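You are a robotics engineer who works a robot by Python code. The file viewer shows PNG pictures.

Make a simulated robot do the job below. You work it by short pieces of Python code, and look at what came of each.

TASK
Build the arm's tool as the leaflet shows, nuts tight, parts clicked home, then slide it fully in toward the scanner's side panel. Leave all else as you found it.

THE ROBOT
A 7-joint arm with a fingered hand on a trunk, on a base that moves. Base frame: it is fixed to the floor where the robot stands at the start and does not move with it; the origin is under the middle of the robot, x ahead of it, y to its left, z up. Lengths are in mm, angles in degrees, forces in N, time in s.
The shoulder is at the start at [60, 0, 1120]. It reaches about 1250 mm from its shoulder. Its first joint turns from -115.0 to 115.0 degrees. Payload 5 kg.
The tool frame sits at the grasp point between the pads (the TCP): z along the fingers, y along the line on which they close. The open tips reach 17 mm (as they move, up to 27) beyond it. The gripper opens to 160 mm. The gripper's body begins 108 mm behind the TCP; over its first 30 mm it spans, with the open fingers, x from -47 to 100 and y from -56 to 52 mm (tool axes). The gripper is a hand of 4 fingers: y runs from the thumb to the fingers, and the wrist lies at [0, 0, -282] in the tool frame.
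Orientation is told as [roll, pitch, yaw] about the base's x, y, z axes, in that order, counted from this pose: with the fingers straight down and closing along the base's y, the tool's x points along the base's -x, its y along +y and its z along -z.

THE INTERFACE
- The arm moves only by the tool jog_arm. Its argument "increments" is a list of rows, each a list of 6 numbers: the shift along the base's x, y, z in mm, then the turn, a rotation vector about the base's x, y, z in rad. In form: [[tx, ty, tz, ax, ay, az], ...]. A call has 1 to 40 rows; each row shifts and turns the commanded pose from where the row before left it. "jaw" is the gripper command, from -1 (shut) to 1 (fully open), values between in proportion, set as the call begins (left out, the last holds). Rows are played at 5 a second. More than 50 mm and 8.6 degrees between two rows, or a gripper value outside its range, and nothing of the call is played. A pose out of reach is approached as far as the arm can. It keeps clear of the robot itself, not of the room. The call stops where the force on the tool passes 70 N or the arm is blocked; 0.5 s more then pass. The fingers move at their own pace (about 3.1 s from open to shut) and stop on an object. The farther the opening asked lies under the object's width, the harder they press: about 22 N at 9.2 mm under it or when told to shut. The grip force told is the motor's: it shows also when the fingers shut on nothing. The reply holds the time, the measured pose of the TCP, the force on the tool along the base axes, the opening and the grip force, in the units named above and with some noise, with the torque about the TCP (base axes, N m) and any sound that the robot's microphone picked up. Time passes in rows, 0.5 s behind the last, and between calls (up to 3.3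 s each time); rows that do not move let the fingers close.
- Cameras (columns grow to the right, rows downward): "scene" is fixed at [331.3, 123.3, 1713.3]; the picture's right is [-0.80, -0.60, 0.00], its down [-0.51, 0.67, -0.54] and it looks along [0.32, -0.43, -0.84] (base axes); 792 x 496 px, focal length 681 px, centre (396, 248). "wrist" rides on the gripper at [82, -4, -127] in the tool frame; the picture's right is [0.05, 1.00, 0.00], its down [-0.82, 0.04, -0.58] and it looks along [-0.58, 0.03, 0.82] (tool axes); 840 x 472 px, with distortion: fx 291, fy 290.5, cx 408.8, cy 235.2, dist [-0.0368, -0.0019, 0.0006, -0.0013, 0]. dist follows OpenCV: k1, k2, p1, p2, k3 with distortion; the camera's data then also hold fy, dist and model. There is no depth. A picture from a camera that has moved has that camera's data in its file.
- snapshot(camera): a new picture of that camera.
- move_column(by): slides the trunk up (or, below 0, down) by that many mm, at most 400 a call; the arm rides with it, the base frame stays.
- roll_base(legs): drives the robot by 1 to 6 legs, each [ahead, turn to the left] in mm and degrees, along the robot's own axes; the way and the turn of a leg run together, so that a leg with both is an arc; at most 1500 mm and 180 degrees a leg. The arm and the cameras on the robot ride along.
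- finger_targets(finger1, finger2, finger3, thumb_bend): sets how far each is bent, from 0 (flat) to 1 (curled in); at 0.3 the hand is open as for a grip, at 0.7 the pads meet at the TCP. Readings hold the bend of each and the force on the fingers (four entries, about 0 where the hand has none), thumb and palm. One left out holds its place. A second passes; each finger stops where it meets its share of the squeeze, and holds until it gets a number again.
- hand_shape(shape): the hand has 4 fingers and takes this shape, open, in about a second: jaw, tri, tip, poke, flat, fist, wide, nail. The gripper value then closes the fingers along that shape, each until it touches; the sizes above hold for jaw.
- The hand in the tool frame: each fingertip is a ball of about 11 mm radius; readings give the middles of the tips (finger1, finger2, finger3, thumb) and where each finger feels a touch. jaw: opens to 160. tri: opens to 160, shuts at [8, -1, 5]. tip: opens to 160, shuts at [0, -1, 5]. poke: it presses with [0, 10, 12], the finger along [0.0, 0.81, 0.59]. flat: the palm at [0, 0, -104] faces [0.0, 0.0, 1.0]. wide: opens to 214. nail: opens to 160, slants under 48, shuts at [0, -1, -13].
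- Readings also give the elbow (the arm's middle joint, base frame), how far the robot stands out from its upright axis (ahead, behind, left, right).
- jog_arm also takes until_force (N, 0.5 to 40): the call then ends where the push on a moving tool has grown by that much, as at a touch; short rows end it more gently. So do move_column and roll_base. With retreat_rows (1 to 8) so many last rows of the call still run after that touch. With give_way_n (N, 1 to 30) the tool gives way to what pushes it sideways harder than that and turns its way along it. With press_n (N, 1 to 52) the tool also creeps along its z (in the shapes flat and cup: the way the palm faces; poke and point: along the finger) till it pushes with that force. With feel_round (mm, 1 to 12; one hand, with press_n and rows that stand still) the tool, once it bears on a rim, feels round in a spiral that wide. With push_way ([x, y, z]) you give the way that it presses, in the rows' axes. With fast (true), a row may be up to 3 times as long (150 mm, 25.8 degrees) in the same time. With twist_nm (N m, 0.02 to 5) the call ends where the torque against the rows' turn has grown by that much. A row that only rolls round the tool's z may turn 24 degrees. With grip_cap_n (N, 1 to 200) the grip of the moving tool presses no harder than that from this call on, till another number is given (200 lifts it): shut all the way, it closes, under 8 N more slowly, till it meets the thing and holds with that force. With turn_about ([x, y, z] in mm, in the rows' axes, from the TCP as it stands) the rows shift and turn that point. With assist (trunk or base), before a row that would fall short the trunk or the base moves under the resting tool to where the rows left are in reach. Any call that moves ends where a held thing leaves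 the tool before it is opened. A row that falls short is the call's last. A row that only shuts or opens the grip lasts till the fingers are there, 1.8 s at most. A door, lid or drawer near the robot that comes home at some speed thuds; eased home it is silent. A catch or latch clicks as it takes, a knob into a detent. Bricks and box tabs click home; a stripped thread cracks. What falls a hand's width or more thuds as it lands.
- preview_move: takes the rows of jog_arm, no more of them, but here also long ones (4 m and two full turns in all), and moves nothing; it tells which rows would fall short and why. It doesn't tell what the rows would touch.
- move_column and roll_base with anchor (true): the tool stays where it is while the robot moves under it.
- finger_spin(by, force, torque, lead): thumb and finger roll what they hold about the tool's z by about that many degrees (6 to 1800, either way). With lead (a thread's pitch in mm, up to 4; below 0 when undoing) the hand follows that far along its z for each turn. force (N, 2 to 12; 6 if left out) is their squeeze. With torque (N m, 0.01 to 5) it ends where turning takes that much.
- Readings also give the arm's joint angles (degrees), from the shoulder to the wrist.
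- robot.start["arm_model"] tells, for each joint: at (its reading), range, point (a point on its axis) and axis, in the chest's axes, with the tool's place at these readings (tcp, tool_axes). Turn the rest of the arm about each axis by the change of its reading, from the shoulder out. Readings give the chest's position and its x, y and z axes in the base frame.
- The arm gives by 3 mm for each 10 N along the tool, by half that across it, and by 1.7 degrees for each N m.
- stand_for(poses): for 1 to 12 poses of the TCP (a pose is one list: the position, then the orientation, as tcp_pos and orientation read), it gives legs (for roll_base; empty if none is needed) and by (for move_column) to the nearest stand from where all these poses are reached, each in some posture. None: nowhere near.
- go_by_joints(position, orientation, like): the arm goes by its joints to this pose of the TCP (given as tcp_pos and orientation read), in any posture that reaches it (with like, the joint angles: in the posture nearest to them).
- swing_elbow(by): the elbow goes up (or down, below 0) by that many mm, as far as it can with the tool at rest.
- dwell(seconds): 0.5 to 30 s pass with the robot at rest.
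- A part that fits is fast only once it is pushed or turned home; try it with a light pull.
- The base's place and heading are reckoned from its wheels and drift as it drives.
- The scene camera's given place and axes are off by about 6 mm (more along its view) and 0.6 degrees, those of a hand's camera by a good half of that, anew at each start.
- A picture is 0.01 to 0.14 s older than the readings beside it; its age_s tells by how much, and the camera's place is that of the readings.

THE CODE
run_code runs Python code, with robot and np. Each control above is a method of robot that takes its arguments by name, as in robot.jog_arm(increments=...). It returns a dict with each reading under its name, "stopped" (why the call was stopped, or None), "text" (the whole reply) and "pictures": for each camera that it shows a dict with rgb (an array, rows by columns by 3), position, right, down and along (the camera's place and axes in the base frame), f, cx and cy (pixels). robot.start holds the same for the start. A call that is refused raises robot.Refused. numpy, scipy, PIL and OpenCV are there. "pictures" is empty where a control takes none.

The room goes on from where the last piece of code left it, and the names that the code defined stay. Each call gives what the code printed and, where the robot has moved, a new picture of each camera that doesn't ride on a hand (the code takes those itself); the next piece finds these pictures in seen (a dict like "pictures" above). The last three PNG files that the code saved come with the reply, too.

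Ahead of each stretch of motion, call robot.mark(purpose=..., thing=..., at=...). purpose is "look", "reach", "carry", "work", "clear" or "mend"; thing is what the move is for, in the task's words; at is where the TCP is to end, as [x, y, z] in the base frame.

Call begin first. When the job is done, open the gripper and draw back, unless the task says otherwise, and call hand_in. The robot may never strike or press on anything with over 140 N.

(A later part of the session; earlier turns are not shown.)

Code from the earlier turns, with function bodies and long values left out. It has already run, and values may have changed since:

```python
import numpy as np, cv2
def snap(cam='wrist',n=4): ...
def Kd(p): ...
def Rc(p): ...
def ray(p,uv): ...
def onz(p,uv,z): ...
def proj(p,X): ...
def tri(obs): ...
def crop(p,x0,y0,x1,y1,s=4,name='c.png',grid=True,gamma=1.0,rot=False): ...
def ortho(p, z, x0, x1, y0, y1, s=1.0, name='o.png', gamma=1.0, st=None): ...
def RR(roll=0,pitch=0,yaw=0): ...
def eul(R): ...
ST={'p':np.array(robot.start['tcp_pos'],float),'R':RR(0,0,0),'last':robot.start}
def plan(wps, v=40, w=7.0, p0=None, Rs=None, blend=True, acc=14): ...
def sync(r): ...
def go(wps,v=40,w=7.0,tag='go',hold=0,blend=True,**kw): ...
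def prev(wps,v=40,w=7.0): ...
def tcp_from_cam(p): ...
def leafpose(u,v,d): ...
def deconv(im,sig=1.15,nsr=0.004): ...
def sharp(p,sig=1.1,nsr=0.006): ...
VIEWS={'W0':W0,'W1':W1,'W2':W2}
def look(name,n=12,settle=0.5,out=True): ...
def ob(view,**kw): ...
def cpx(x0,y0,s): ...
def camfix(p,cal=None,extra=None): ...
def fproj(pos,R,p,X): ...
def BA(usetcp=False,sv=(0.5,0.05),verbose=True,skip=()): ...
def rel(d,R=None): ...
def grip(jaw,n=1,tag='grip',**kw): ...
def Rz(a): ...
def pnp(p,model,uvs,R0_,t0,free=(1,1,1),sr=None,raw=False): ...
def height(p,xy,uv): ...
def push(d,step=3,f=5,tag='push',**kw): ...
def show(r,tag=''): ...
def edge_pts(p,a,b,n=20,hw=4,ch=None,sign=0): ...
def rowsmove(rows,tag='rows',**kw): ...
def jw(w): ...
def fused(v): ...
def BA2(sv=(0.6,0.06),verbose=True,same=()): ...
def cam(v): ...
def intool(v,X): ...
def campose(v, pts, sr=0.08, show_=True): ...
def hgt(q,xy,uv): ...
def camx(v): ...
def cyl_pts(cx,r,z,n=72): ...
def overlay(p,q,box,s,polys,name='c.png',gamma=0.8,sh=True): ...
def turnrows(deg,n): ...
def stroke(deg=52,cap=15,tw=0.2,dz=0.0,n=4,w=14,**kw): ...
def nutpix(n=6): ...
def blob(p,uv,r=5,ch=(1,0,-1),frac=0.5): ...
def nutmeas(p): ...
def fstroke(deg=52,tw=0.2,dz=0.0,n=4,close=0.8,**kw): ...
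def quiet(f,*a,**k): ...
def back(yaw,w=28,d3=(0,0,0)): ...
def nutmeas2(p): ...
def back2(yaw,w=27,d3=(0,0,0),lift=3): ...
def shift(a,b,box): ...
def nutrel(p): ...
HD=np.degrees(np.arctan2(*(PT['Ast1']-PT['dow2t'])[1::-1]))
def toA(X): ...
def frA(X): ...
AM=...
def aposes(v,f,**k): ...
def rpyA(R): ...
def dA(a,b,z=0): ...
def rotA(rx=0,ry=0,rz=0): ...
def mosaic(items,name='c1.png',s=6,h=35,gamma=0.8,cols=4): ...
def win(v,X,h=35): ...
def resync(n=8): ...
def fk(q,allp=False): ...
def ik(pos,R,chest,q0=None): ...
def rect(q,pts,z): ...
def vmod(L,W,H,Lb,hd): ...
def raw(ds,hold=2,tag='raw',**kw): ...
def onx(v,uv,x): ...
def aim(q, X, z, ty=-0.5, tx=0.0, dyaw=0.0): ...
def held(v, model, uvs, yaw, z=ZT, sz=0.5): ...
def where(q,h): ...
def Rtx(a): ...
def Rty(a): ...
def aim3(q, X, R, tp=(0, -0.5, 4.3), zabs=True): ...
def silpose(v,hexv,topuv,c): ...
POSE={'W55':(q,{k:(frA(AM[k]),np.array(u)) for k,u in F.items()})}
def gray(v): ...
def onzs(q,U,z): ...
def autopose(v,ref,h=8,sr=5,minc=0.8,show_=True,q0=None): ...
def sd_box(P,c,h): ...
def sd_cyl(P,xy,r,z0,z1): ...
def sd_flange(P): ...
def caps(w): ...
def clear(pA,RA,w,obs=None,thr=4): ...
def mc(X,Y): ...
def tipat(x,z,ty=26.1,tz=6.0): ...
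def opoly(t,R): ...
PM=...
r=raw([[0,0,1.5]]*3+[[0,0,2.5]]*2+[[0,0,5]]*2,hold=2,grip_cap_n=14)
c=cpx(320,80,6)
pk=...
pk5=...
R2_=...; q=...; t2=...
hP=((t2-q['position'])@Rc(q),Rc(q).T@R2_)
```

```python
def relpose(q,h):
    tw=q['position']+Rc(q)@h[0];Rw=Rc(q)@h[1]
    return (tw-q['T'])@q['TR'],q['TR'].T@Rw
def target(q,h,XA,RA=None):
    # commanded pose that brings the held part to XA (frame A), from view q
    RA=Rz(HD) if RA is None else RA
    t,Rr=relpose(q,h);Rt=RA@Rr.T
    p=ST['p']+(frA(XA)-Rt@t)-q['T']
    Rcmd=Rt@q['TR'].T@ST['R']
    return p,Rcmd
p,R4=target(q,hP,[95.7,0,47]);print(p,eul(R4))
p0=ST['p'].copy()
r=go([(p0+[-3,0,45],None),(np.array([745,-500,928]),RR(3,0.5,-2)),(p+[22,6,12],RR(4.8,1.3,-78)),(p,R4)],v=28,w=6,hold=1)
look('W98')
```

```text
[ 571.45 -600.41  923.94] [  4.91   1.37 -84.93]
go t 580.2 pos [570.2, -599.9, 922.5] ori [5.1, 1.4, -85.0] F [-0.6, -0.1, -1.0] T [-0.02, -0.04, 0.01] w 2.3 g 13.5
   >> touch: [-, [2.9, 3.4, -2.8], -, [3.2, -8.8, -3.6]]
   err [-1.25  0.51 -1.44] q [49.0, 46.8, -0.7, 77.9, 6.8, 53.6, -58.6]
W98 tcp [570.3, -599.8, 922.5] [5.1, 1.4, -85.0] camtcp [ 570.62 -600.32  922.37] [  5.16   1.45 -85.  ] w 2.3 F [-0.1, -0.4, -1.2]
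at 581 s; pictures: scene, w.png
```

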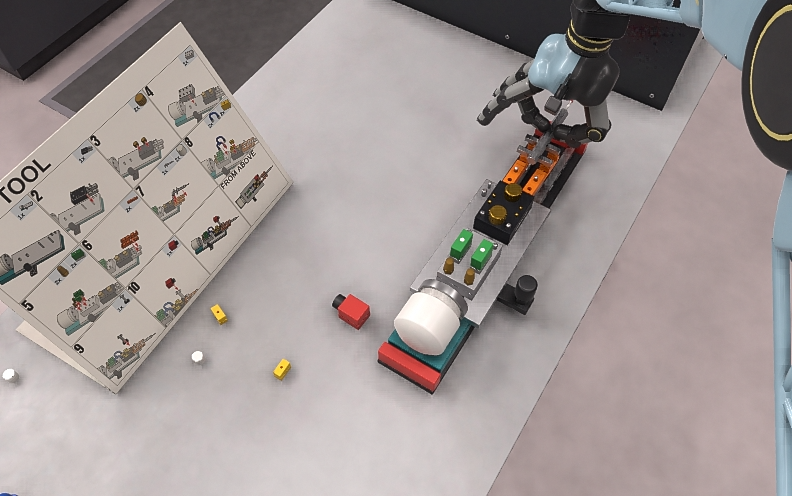

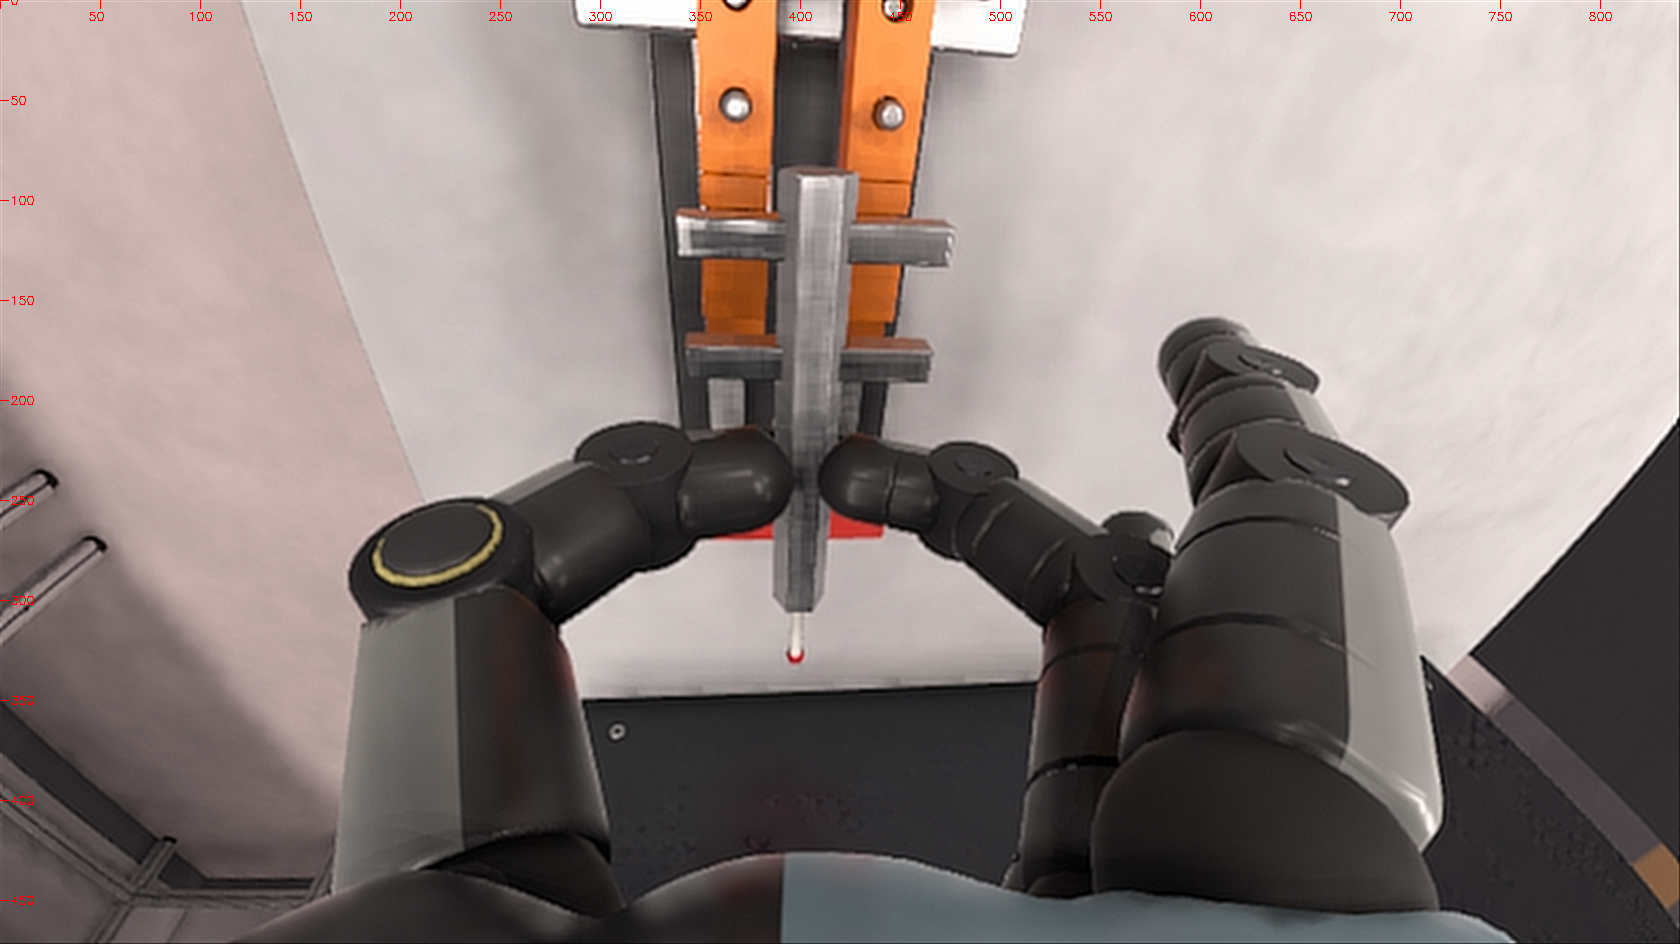

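```python
q=cam('W98')
crop(sharp(VIEWS['W98']),280,0,520,200,7,'c.png',gamma=0.9)
crop(sharp(VIEWS['W98']),320,80,500,340,6,'c1.png',gamma=0.8)
where(q,hP)
for k in ['jL1','jR1','cFL','cFR']: print(k,(proj(q,frA(AM[k]))[0]-[280,0])*7)
```

```text
part in A [93.55  0.43 46.52] [-0.21  0.02  0.12]
jL1 [604.02 337.23]
jR1 [1146.65  374.23]
cFL [53.36 48.3 ]
cFR [1600.71  164.55]
at 581 s; pictures: c.png, c1.png
```

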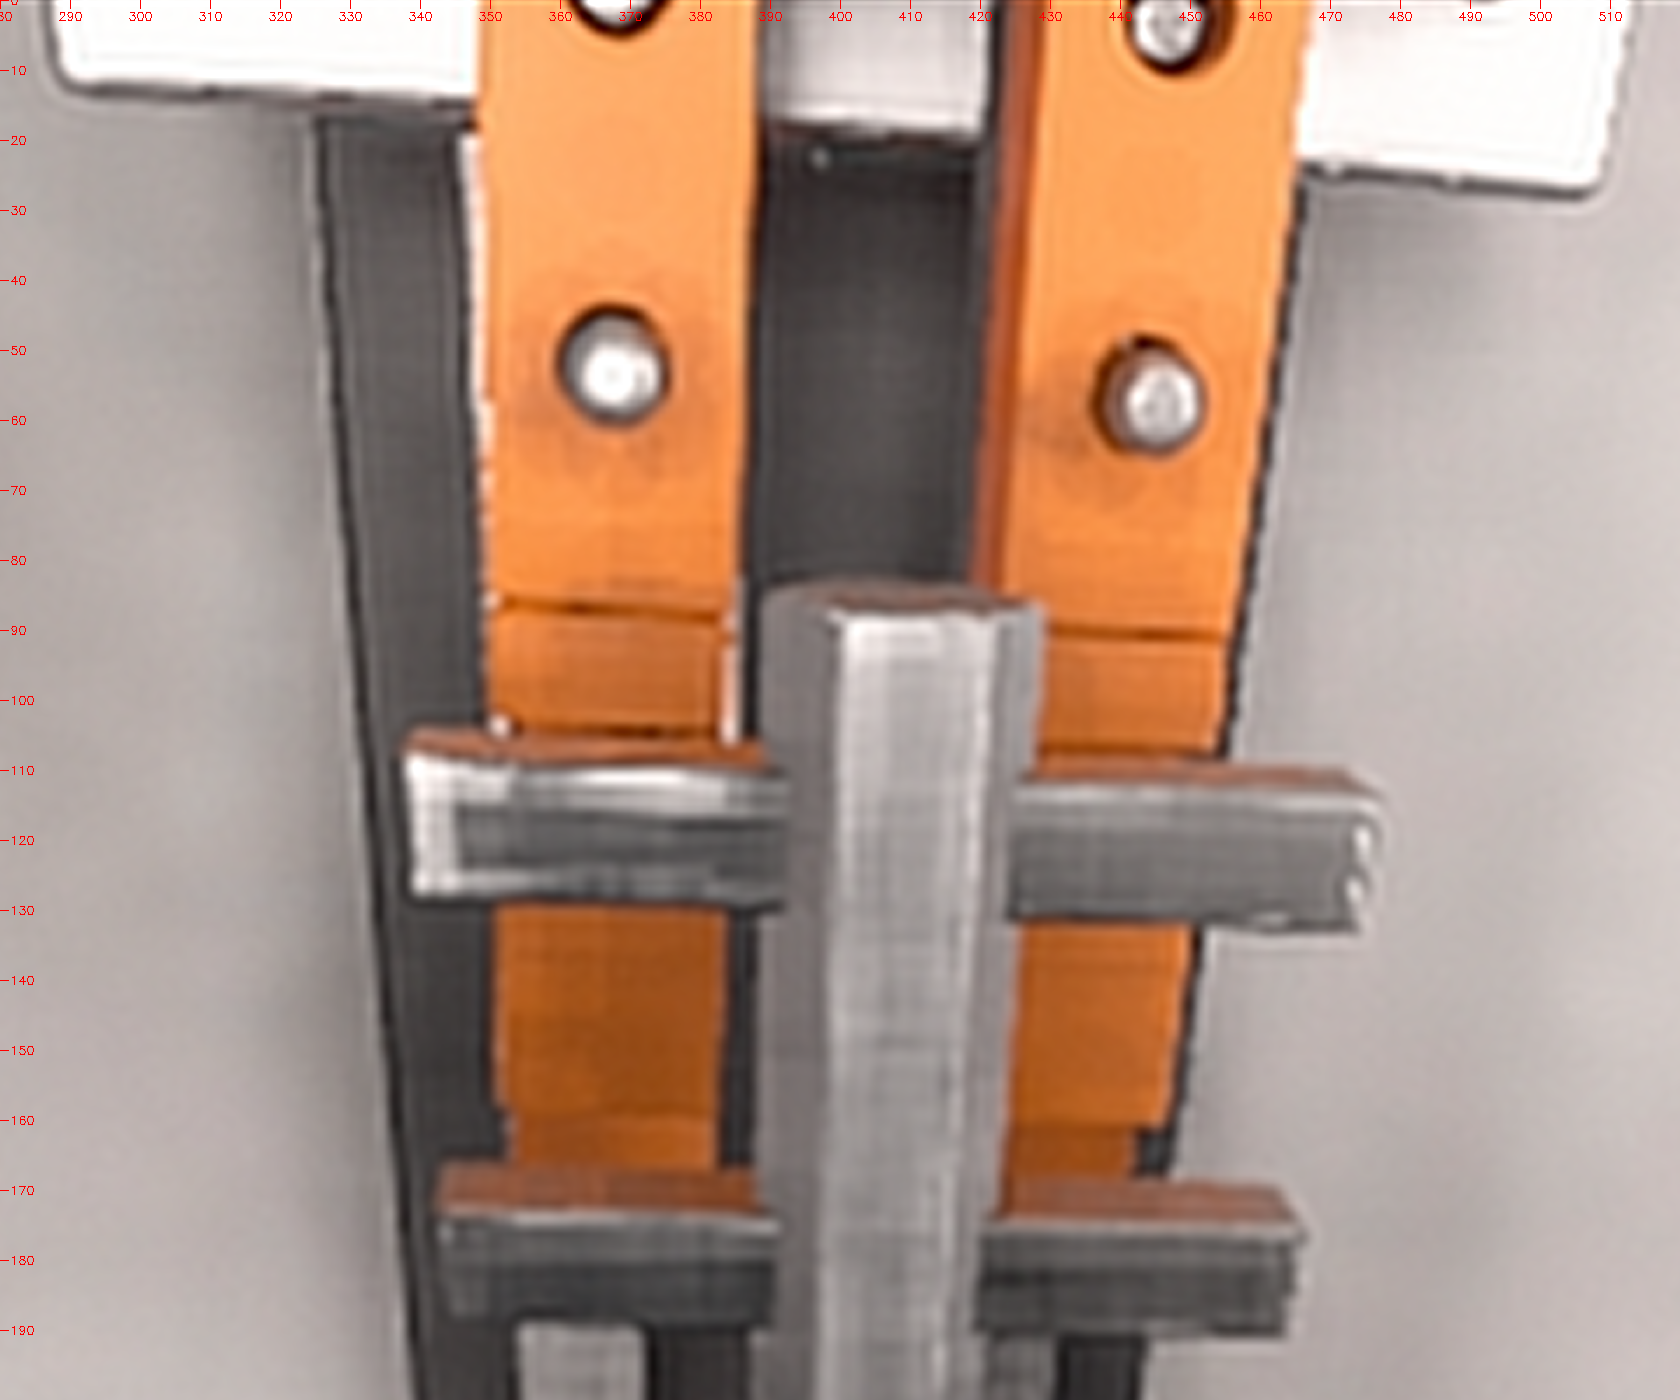

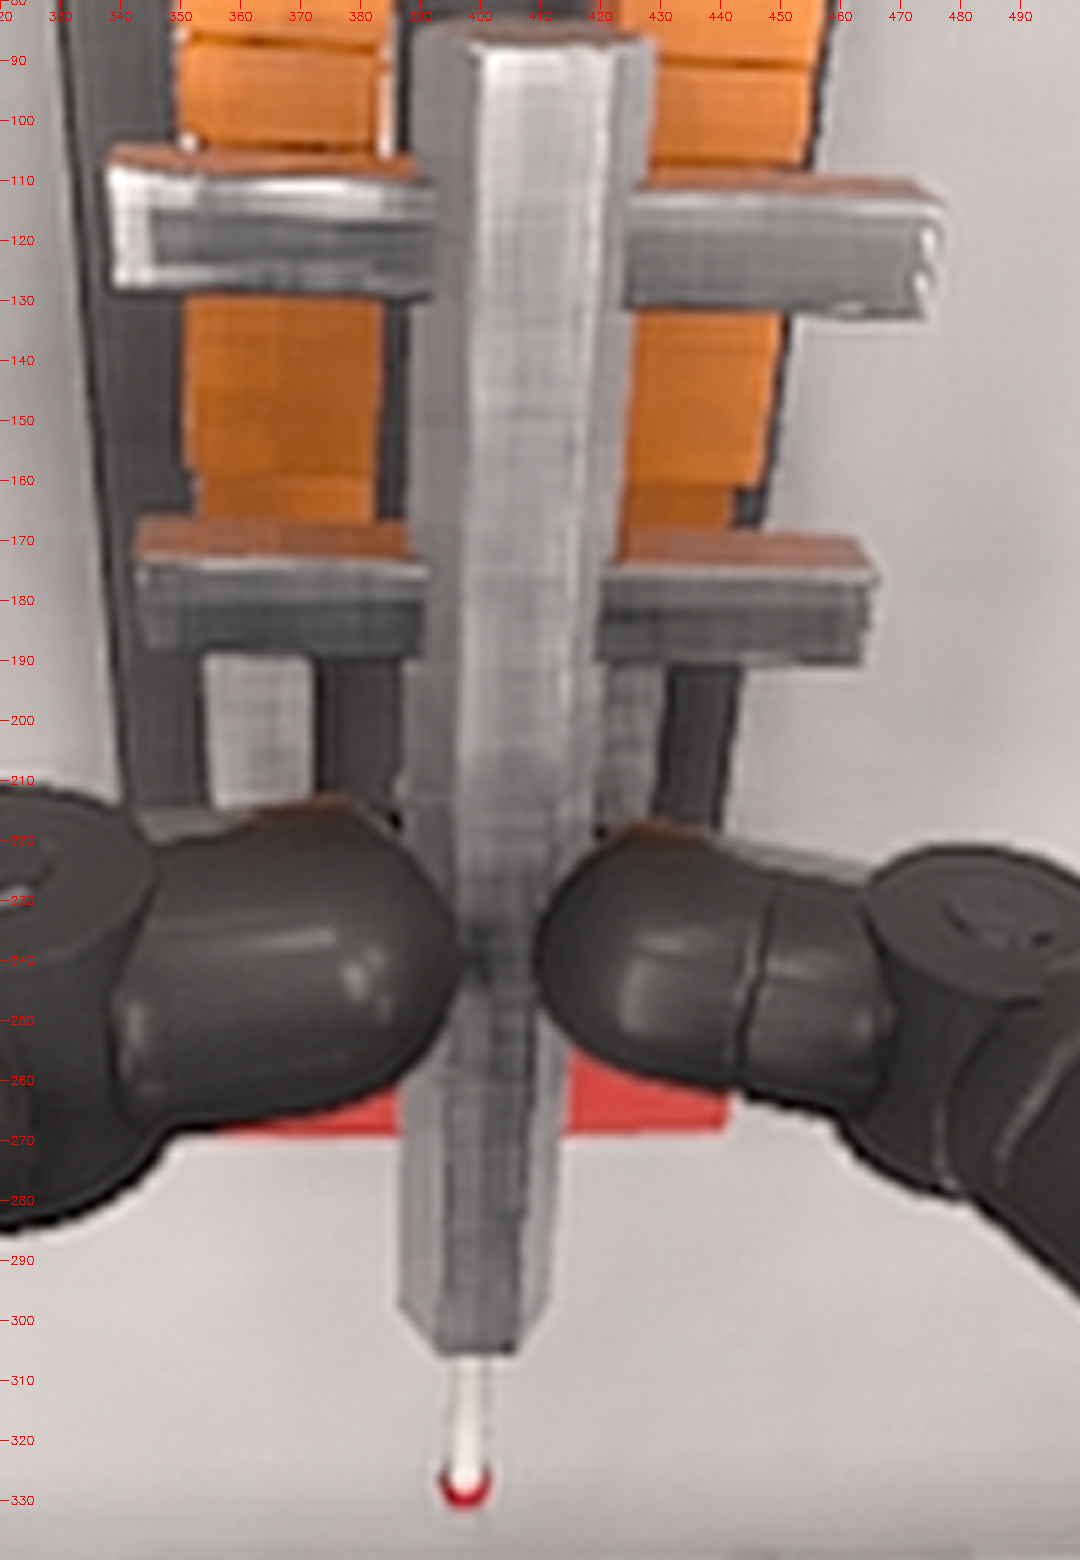

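```python
c=cpx(280,0,7)
f={'jL1':c(615,373),'jR1':c(1160,404),'cFL':c(56,90),'cFR':c(1599,196)}
q=aposes('W98',f)
where(q,hP)
zt=frA([0,0,29])[2]
for n,u in dict(n4L=(610,729),n4R=(1130,750),n2L=(610,1113),n2R=(1090,1127),seamL=(610,607),seamR=(1130,634),Lo=(497,1000),Li=(724,1000),Ro=(1187,1000),Lo2=(484,300),Li2=(751,300),Ri2=(1028,300),Ro2=(1284,300)).items(): print(n,toA(onz(q,c(*u),zt)))
fe={k:(frA(AM[k]),np.array(u)) for k,u in f.items()}
for n,u in dict(seamL=(497,603),seamLi=(725,612),seamR=(1228,637),n2Lo=(503,1112),n2Ro=(1162,1128)).items(): fe[n]=(onz(q,c(*u),zt),np.array(c(*u)))
POSE['W98']=(q,fe)
```

```text
campose W98 [-0.83  1.57 -0.48  0.1  -0.07 -0.07] T [ 569.67 -598.26  922.  ] res [0.3 1.3 1.4 0.6]
 part in A [91.71 -0.12 46.01] [-0.13  0.12  0.05]
n4L [ 90.91 -17.42  29.  ]
n4R [90.79 18.26 29.  ]
n2L [117.79 -17.99  29.  ]
n2R [117.97  18.34  29.  ]
seamL [ 83.36 -17.27  29.  ]
seamR [83.42 17.41 29.  ]
Lo [109.55 -25.88  29.  ]
Li [109.1  -9.6  29. ]
Ro [108.02  24.58  29.  ]
Lo2 [ 66.41 -24.58  29.  ]
Li2 [65.59 -8.34 29.  ]
Ri2 [64.61  8.81 29.  ]
Ro2 [63.59 25.01 29.  ]
at 581 s; pictures: none, as the robot has not moved
```

```python
r=go([rel(dA(3.5,-0.3,-9)),rel(dA(3.5,-0.3,-17))],v=8,hold=1)
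look('W99',out=False)
q=autopose('W99','W98',minc=0.7)
where(q,hP)
crop(sharp(VIEWS['W99']),280,0,520,220,7,'c.png',gamma=0.9)
```

```text
go t 582.4 pos [570.5, -604.0, 905.7] ori [5.1, 1.4, -85.0] F [-0.1, -0.3, -1.0] T [0.0, 0.02, -0.04] w 2.3 g 14.5
   >> touch: [-, [2.6, 3.5, -2.5], -, [2.2, -8.5, -3.0]]
   err [-0.93 -0.08 -1.24] q [49.3, 48.2, -0.6, 77.5, 6.8, 52.6, -58.9]
W99 tcp [569.2, -601.9, 904.6] [5.1, 1.4, -85.0] camtcp [ 569.2  -603.37  903.98] [  5.09   1.43 -84.98] w 2.3 F [-0.3, -0.5, -1.7]
 matched ['jL1', 'jR1', 'cFR', 'seamL', 'seamR', 'n2Ro']
 campose W99 [ 0.17  0.79  1.26 -0.04 -0.   -0.02] T [ 569.36 -601.87  905.94] res [0.3 0.4 0.3 1.1 0.7 4.5]
 part in A [95.29 -0.8  29.81] [-0.26 -0.03  0.12]
at 583 s; pictures: scene, c.png
```

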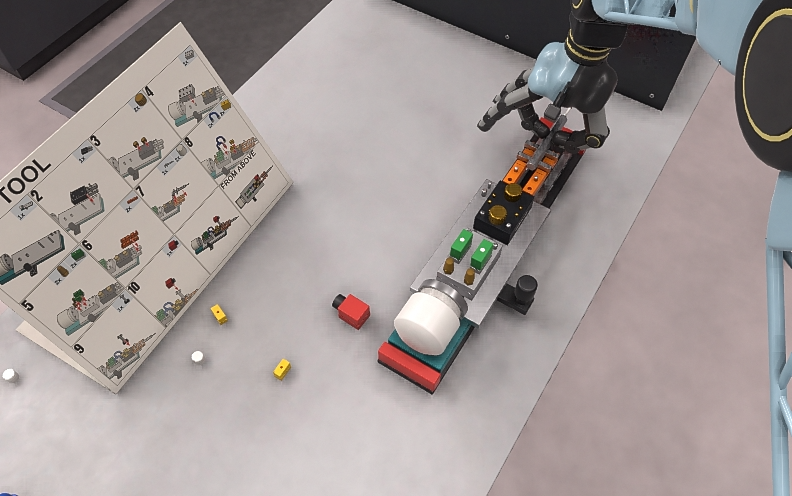

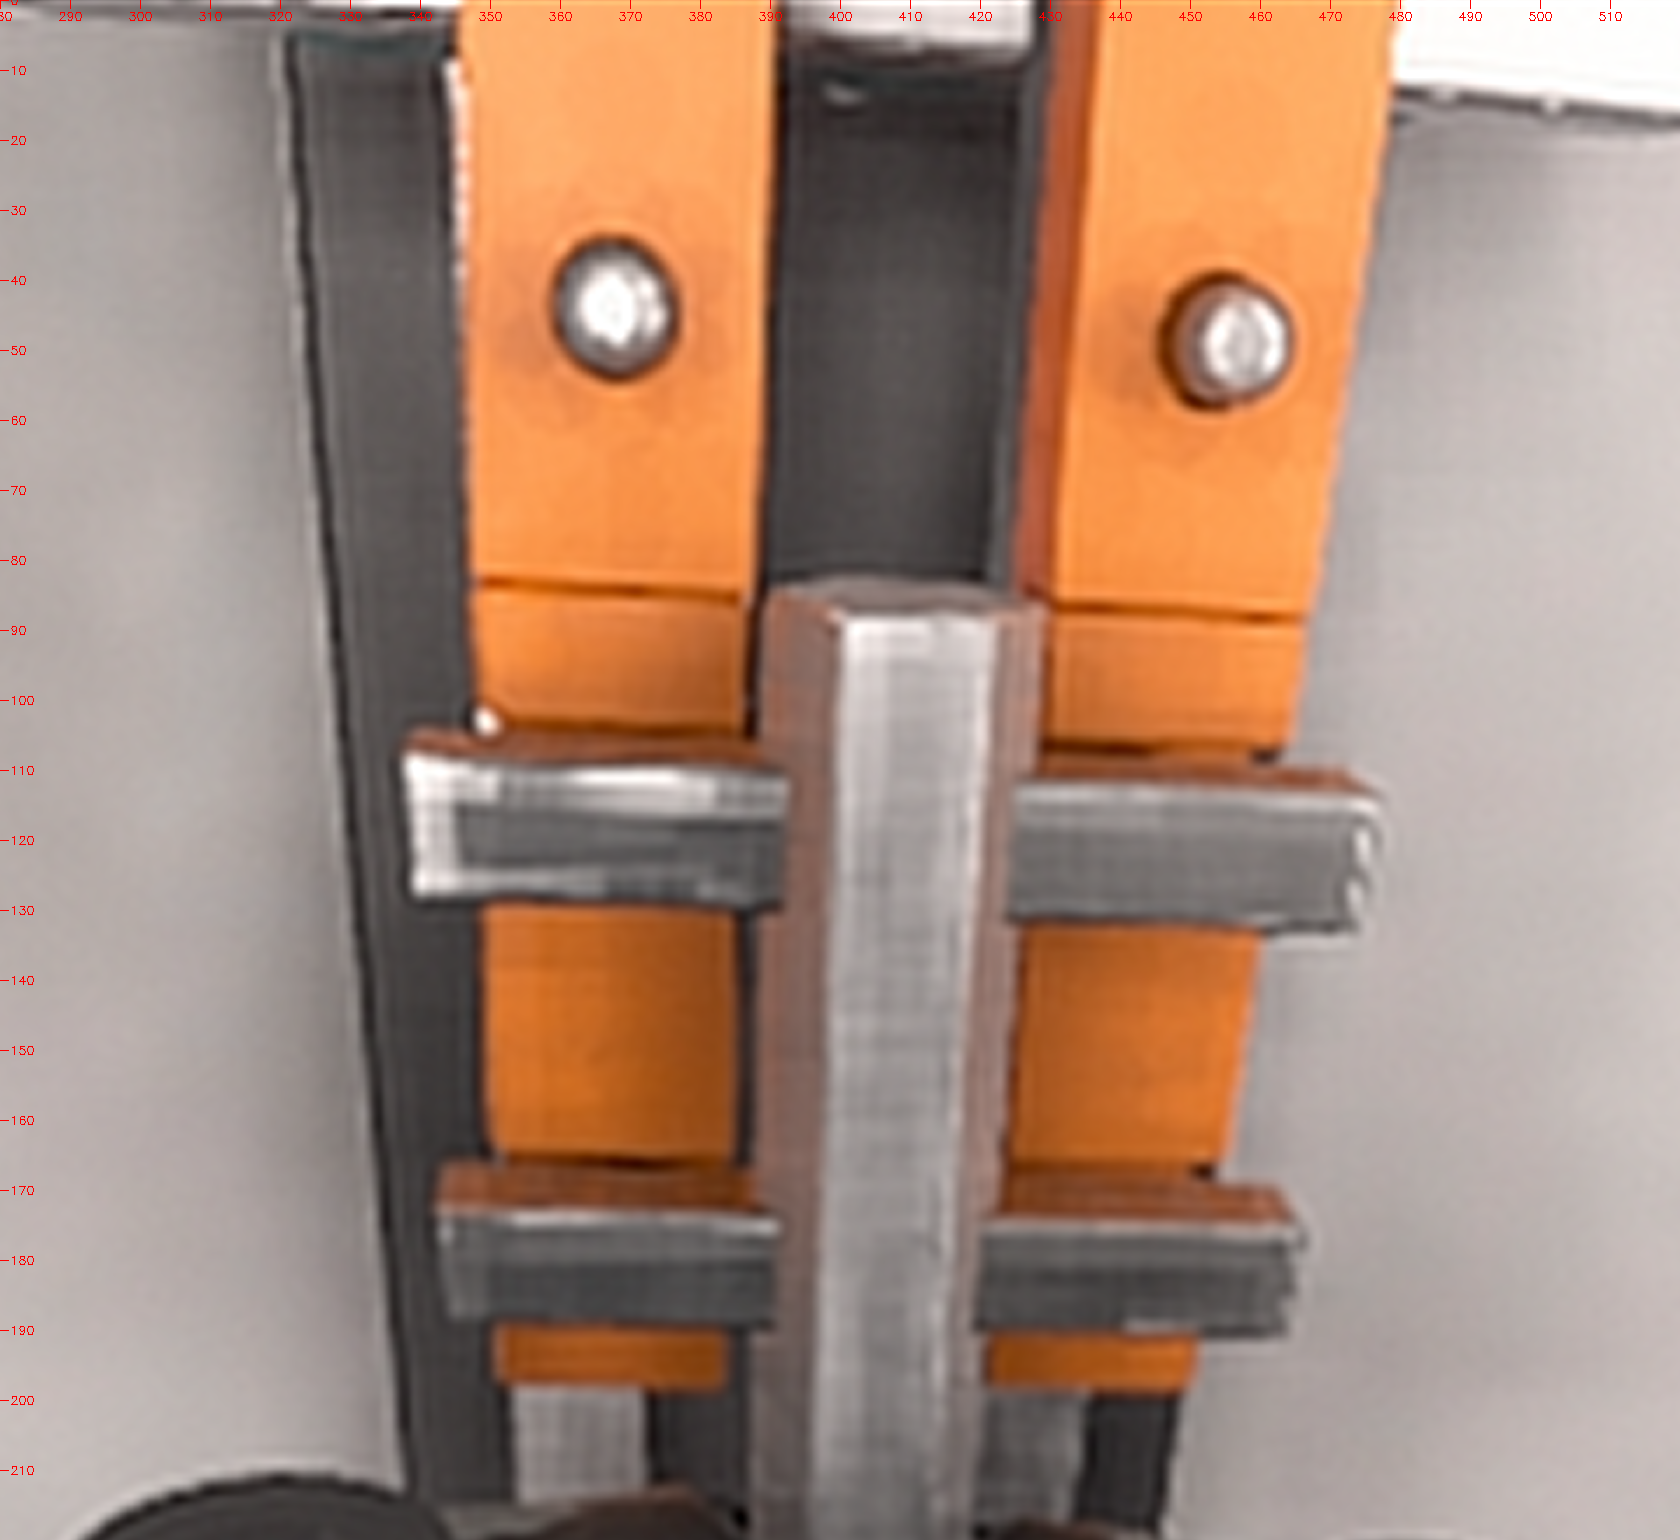

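```python
for n,u in dict(n4L=(610,725),n4R=(1130,747),n2L=(610,1158),n2R=(1130,1161),fL=(610,1388),fR=(1100,1389),Li=(756,500),Ri=(1061,500),Li2=(736,1050),Li3=(726,1370),Ri3=(985,1370)).items(): print(n,toA(onz(q,c(*u),zt)))
zb=frA([0,0,32.6])[2]
for n,u in dict(AL=(450,731),AR=(1300,767),BL=(470,1164),BR=(1260,1185)).items(): print(n,toA(onz(q,c(*u),zb)))
zb=frA([0,0,36.6])[2]
for n,u in dict(hL=(765,700),hR=(1040,700),hL2=(755,1100),hR2=(1012,1100)).items(): print(n,toA(onz(q,c(*u),zb)))
```

```text
n4L [ 91.44 -17.52  29.  ]
n4R [91.34 14.25 29.  ]
n2L [118.79 -18.07  29.  ]
n2R [118.09  17.43  29.  ]
fL [136.12 -18.44  29.  ]
fR [135.69  17.31  29.  ]
Li [78.93 -9.   29.  ]
Ri [78.01  8.62 29.  ]
Li2 [111.16  -9.71  29.  ]
Li3 [134.56 -10.14  29.  ]
Ri3 [134.28   8.64  29.  ]
AL [ 91.48 -26.64  32.6 ]
AR [91.34 24.12 32.6 ]
BL [118.02 -26.98  32.6 ]
BR [118.18  25.79  32.6 ]
hL [88.41 -8.5  36.6 ]
hR [87.7  7.2 36.6]
hL2 [111.84  -8.64  36.6 ]
hR2 [111.38   7.62  36.6 ]
at 583 s; pictures: none, as the robot has not moved
```

```python
robot.mark(purpose='work',thing='probe into the notches',at=[float(x) for x in ST['p']-[0,0,14]])
r=push(dA(0.55,0.3,-2.2),step=1.2,f=2.5)
if not r['stopped']: r=push(dA(0,0,-12.5),step=1.6,f=2.5)
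look('W100',out=False)
q=autopose('W100','W99',minc=0.7)
where(q,hP)
crop(sharp(VIEWS['W100']),280,0,520,220,7,'c.png',gamma=0.9)
```

```text
push t 583.8 pos [570.3, -604.0, 903.7] ori [5.0, 1.4, -85.0] F [-0.4, 1.0, 0.5] T [0.01, 0.03, 0.01] w 2.3 g 14.3
   >> touch: [-, [0.9, 2.8, -4.5], -, [-0.7, -8.7, -3.2]]
push t 585.7 pos [571.0, -602.8, 896.6] ori [5.1, 1.3, -85.0] F [-0.3, 0.6, 1.4] T [-0.04, -0.01, 0.02] w 2.1 g 14.0
   >> touch: [-, [1.7, 3.4, -4.7], -, [2.3, -8.8, -3.2]] | stopped in row 7: the force on the tool changed by as much as was asked; the commanded pose now lies on the row's line, as far along as the tool got
W100 tcp [571.0, -602.7, 896.6] [5.1, 1.3, -85.0] camtcp [ 570.71 -603.94  895.22] [  5.13   1.47 -84.96] w 2.1 F [0.2, 0.9, 1.3]
 matched ['jL1', 'jR1', 'seamL', 'seamR']
 campose W100 [-0.43  0.76  0.62  0.02  0.01 -0.01] T [ 570.4  -602.46  897.11] res [0.5 0.3 1.  0.4]
 part in A [95.96  0.18 21.02] [-0.24  0.02  0.14]
at 586 s; pictures: scene, c.png
```

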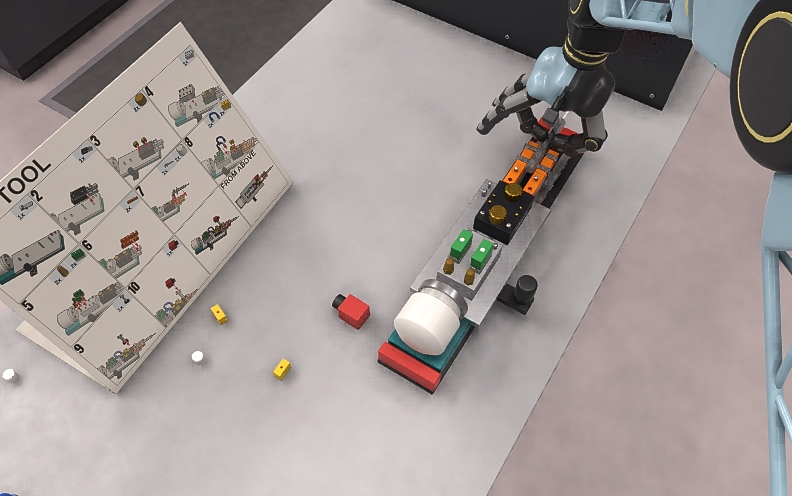

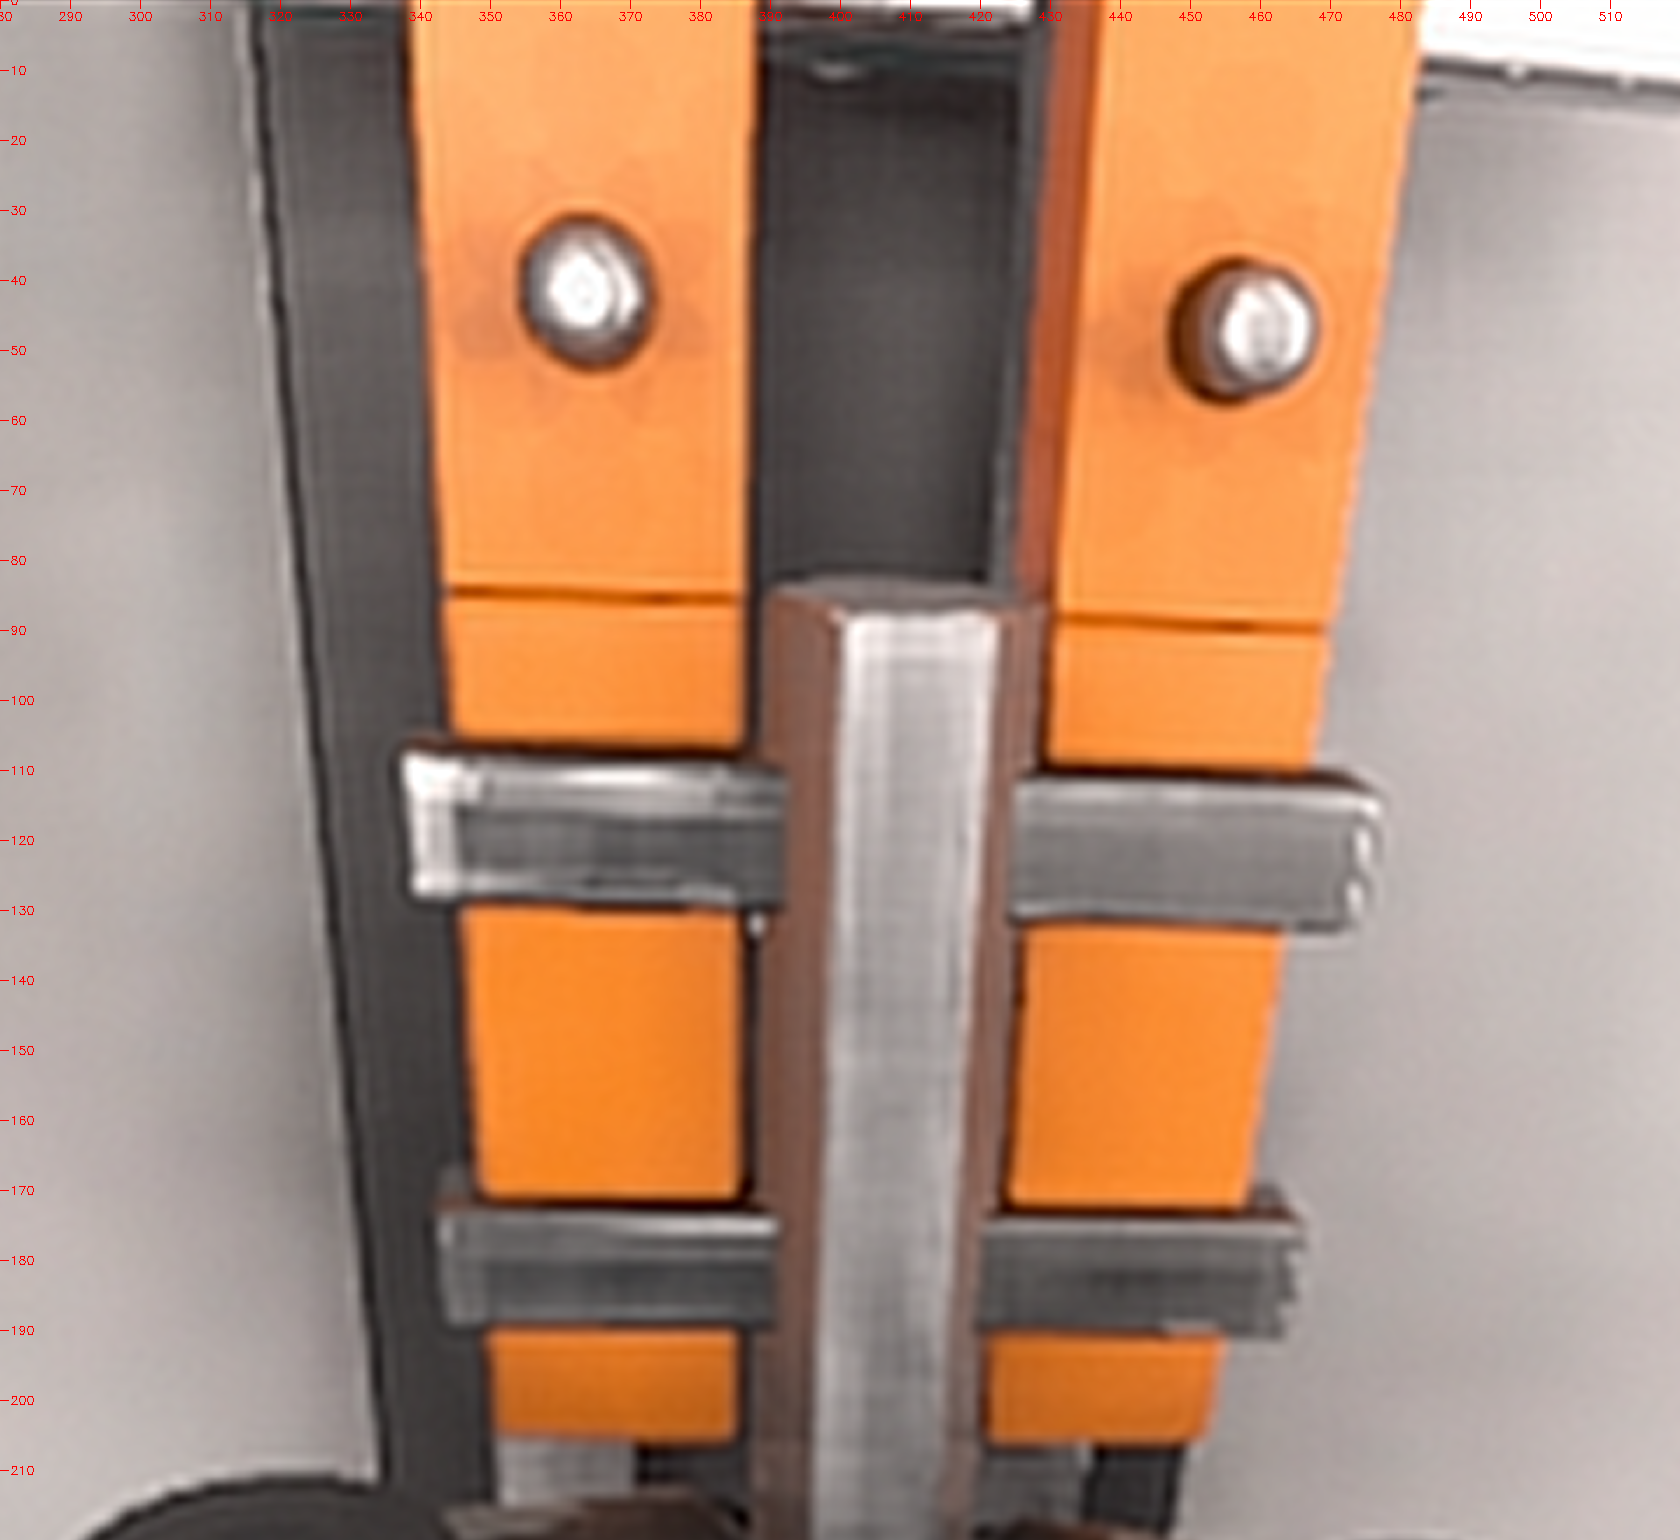

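```python
r=raw([[0,0,-1.3]]*2,hold=3)
look('W101',out=False,settle=0)
q=autopose('W101','W100',minc=0.7)
where(q,hP)
crop(sharp(VIEWS['W101']),320,20,500,340,5,'c.png',gamma=0.8)
```

```text
raw t 587.2 pos [569.8, -604.5, 895.0] ori [5.1, 1.3, -85.0] F [-0.5, 3.3, 2.6] T [-0.06, 0.01, -0.05] w 2.6 g 14.1
   >> mean force: [-0.29, 3.61, 2.88] | touch: [-, [3.0, 3.3, -4.3], -, [3.0, -7.7, -3.7]] | heard: snap
W101 tcp [569.8, -604.5, 895.0] [5.1, 1.3, -85.0] camtcp [ 571.41 -604.52  894.52] [  5.18   1.48 -84.96] w 2.6 F [-0.5, 3.3, 2.6]
 matched ['seamL', 'seamR']
 campose W101 [-0.16 -0.67  0.81 -0.01 -0.   -0.05] T [ 570.3  -605.21  895.87] res [0.4 0.5]
 part in A [98.7  -0.1  19.77] [-0.2  -0.    0.09]
at 587 s; pictures: scene, c.png
```

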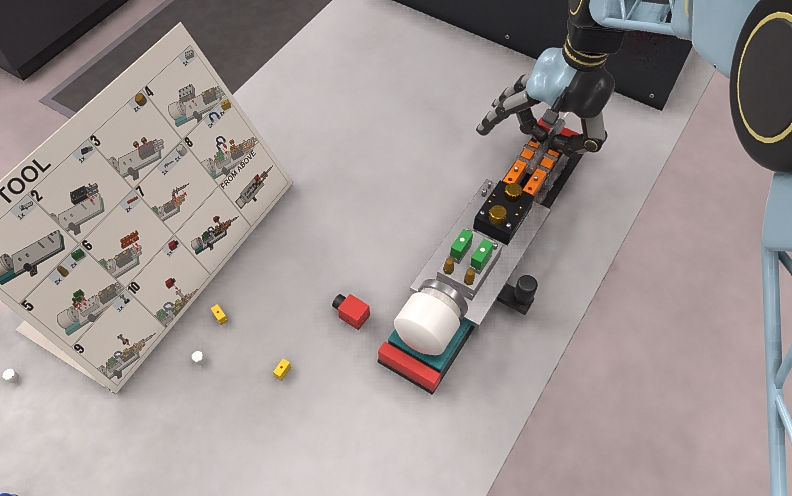

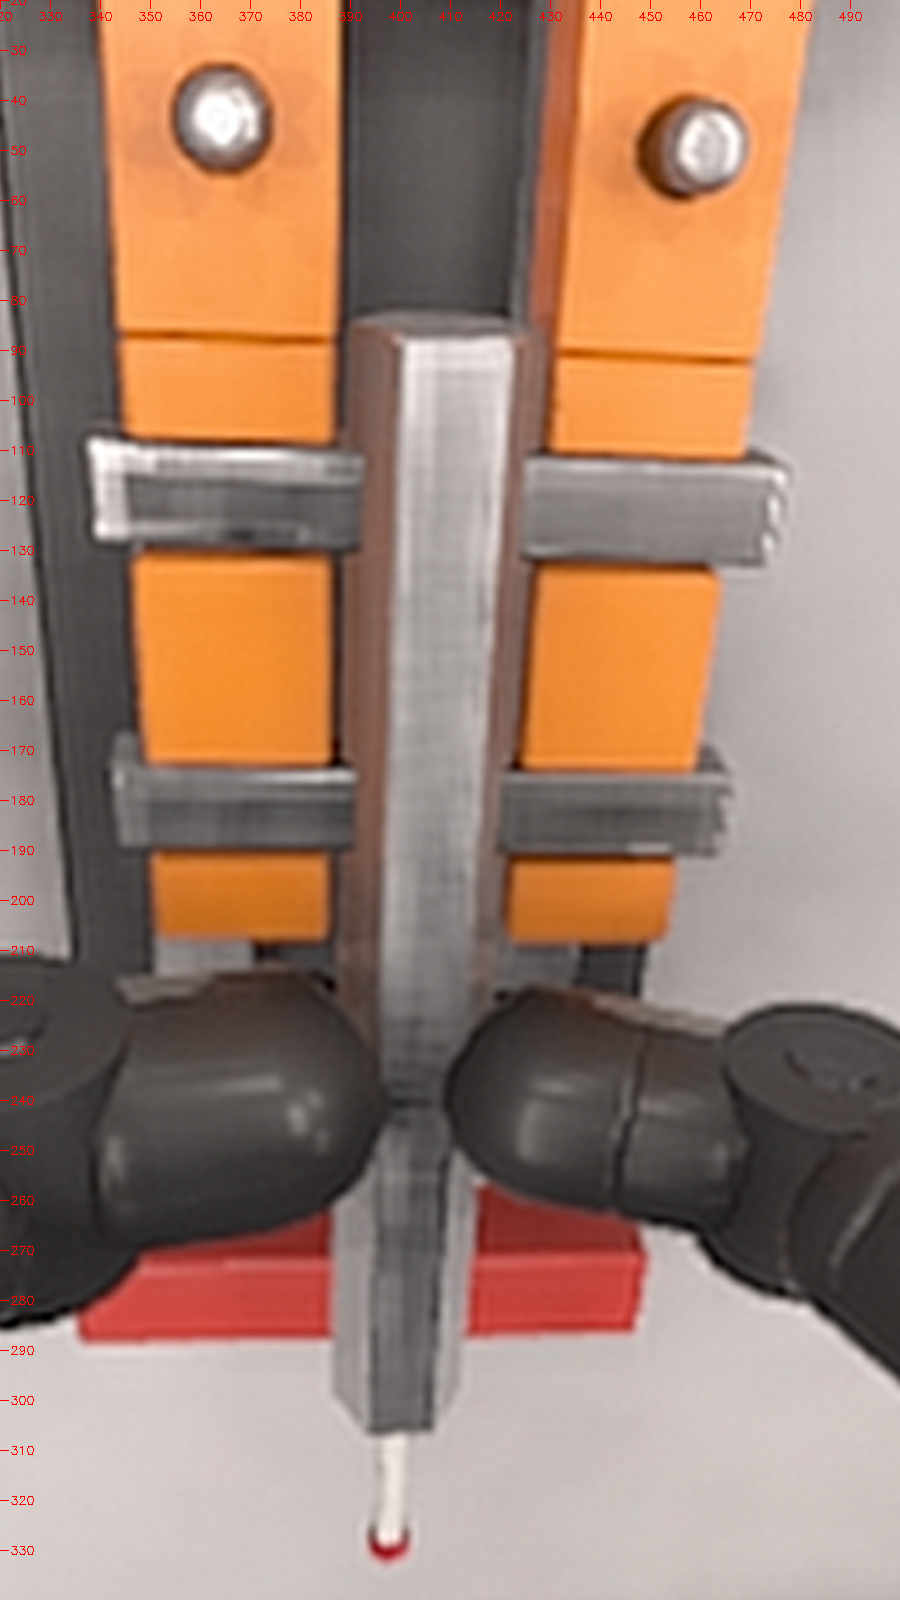

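```python
def seenin(X,dmax=420,box=(20,10,820,400)):
    out=[]
    for v in VIEWS:
        if not v.startswith('W'): continue
        try: q=cam(v)
        except Exception as e: continue
        d=np.array(X)-q['position']
        if d@q['along']<0.35*np.linalg.norm(d): continue
        u=proj(q,X)[0]
        if box[0]<u[0]<box[2] and box[1]<u[1]<box[3] and np.linalg.norm(d)<dmax: out.append((v,int(u[0]),int(u[1]),int(np.linalg.norm(d))))
    return out
C1=np.array([779.2,-27.4,828]);C2=np.array([960,150,828.])
print(seenin(C1));print(seenin(C2,600))
```

```text
[('W4', 649, 82, 255), ('W5', 711, 96, 211), ('W38', 732, 235, 400), ('W39', 734, 232, 402), ('W40', 795, 285, 372), ('W45', 658, 296, 377), ('W46', 692, 329, 355), ('W86', 31, 214, 315)]
[('W2', 719, 180, 484), ('W3', 634, 235, 451)]
at 587 s; pictures: none, as the robot has not moved
```

```python
fm=mosaic([('W4',C1),('W5',C1),('W86',C1),('W45',C1),('W3',C2),('W2',C2)],'c.png',s=9,h=30,gamma=1.4,cols=3)
```

```text
0 W4 (np.int64(619), np.int64(53), np.int64(679), np.int64(113))
1 W5 (np.int64(681), np.int64(66), np.int64(741), np.int64(126))
2 W86 (np.int64(1), np.int64(184), np.int64(61), np.int64(244))
3 W45 (np.int64(629), np.int64(267), np.int64(689), np.int64(327))
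4 W3 (np.int64(604), np.int64(206), np.int64(664), np.int64(266))
5 W2 (np.int64(689), np.int64(150), np.int64(749), np.int64(210))
at 587 s; pictures: c.png
```

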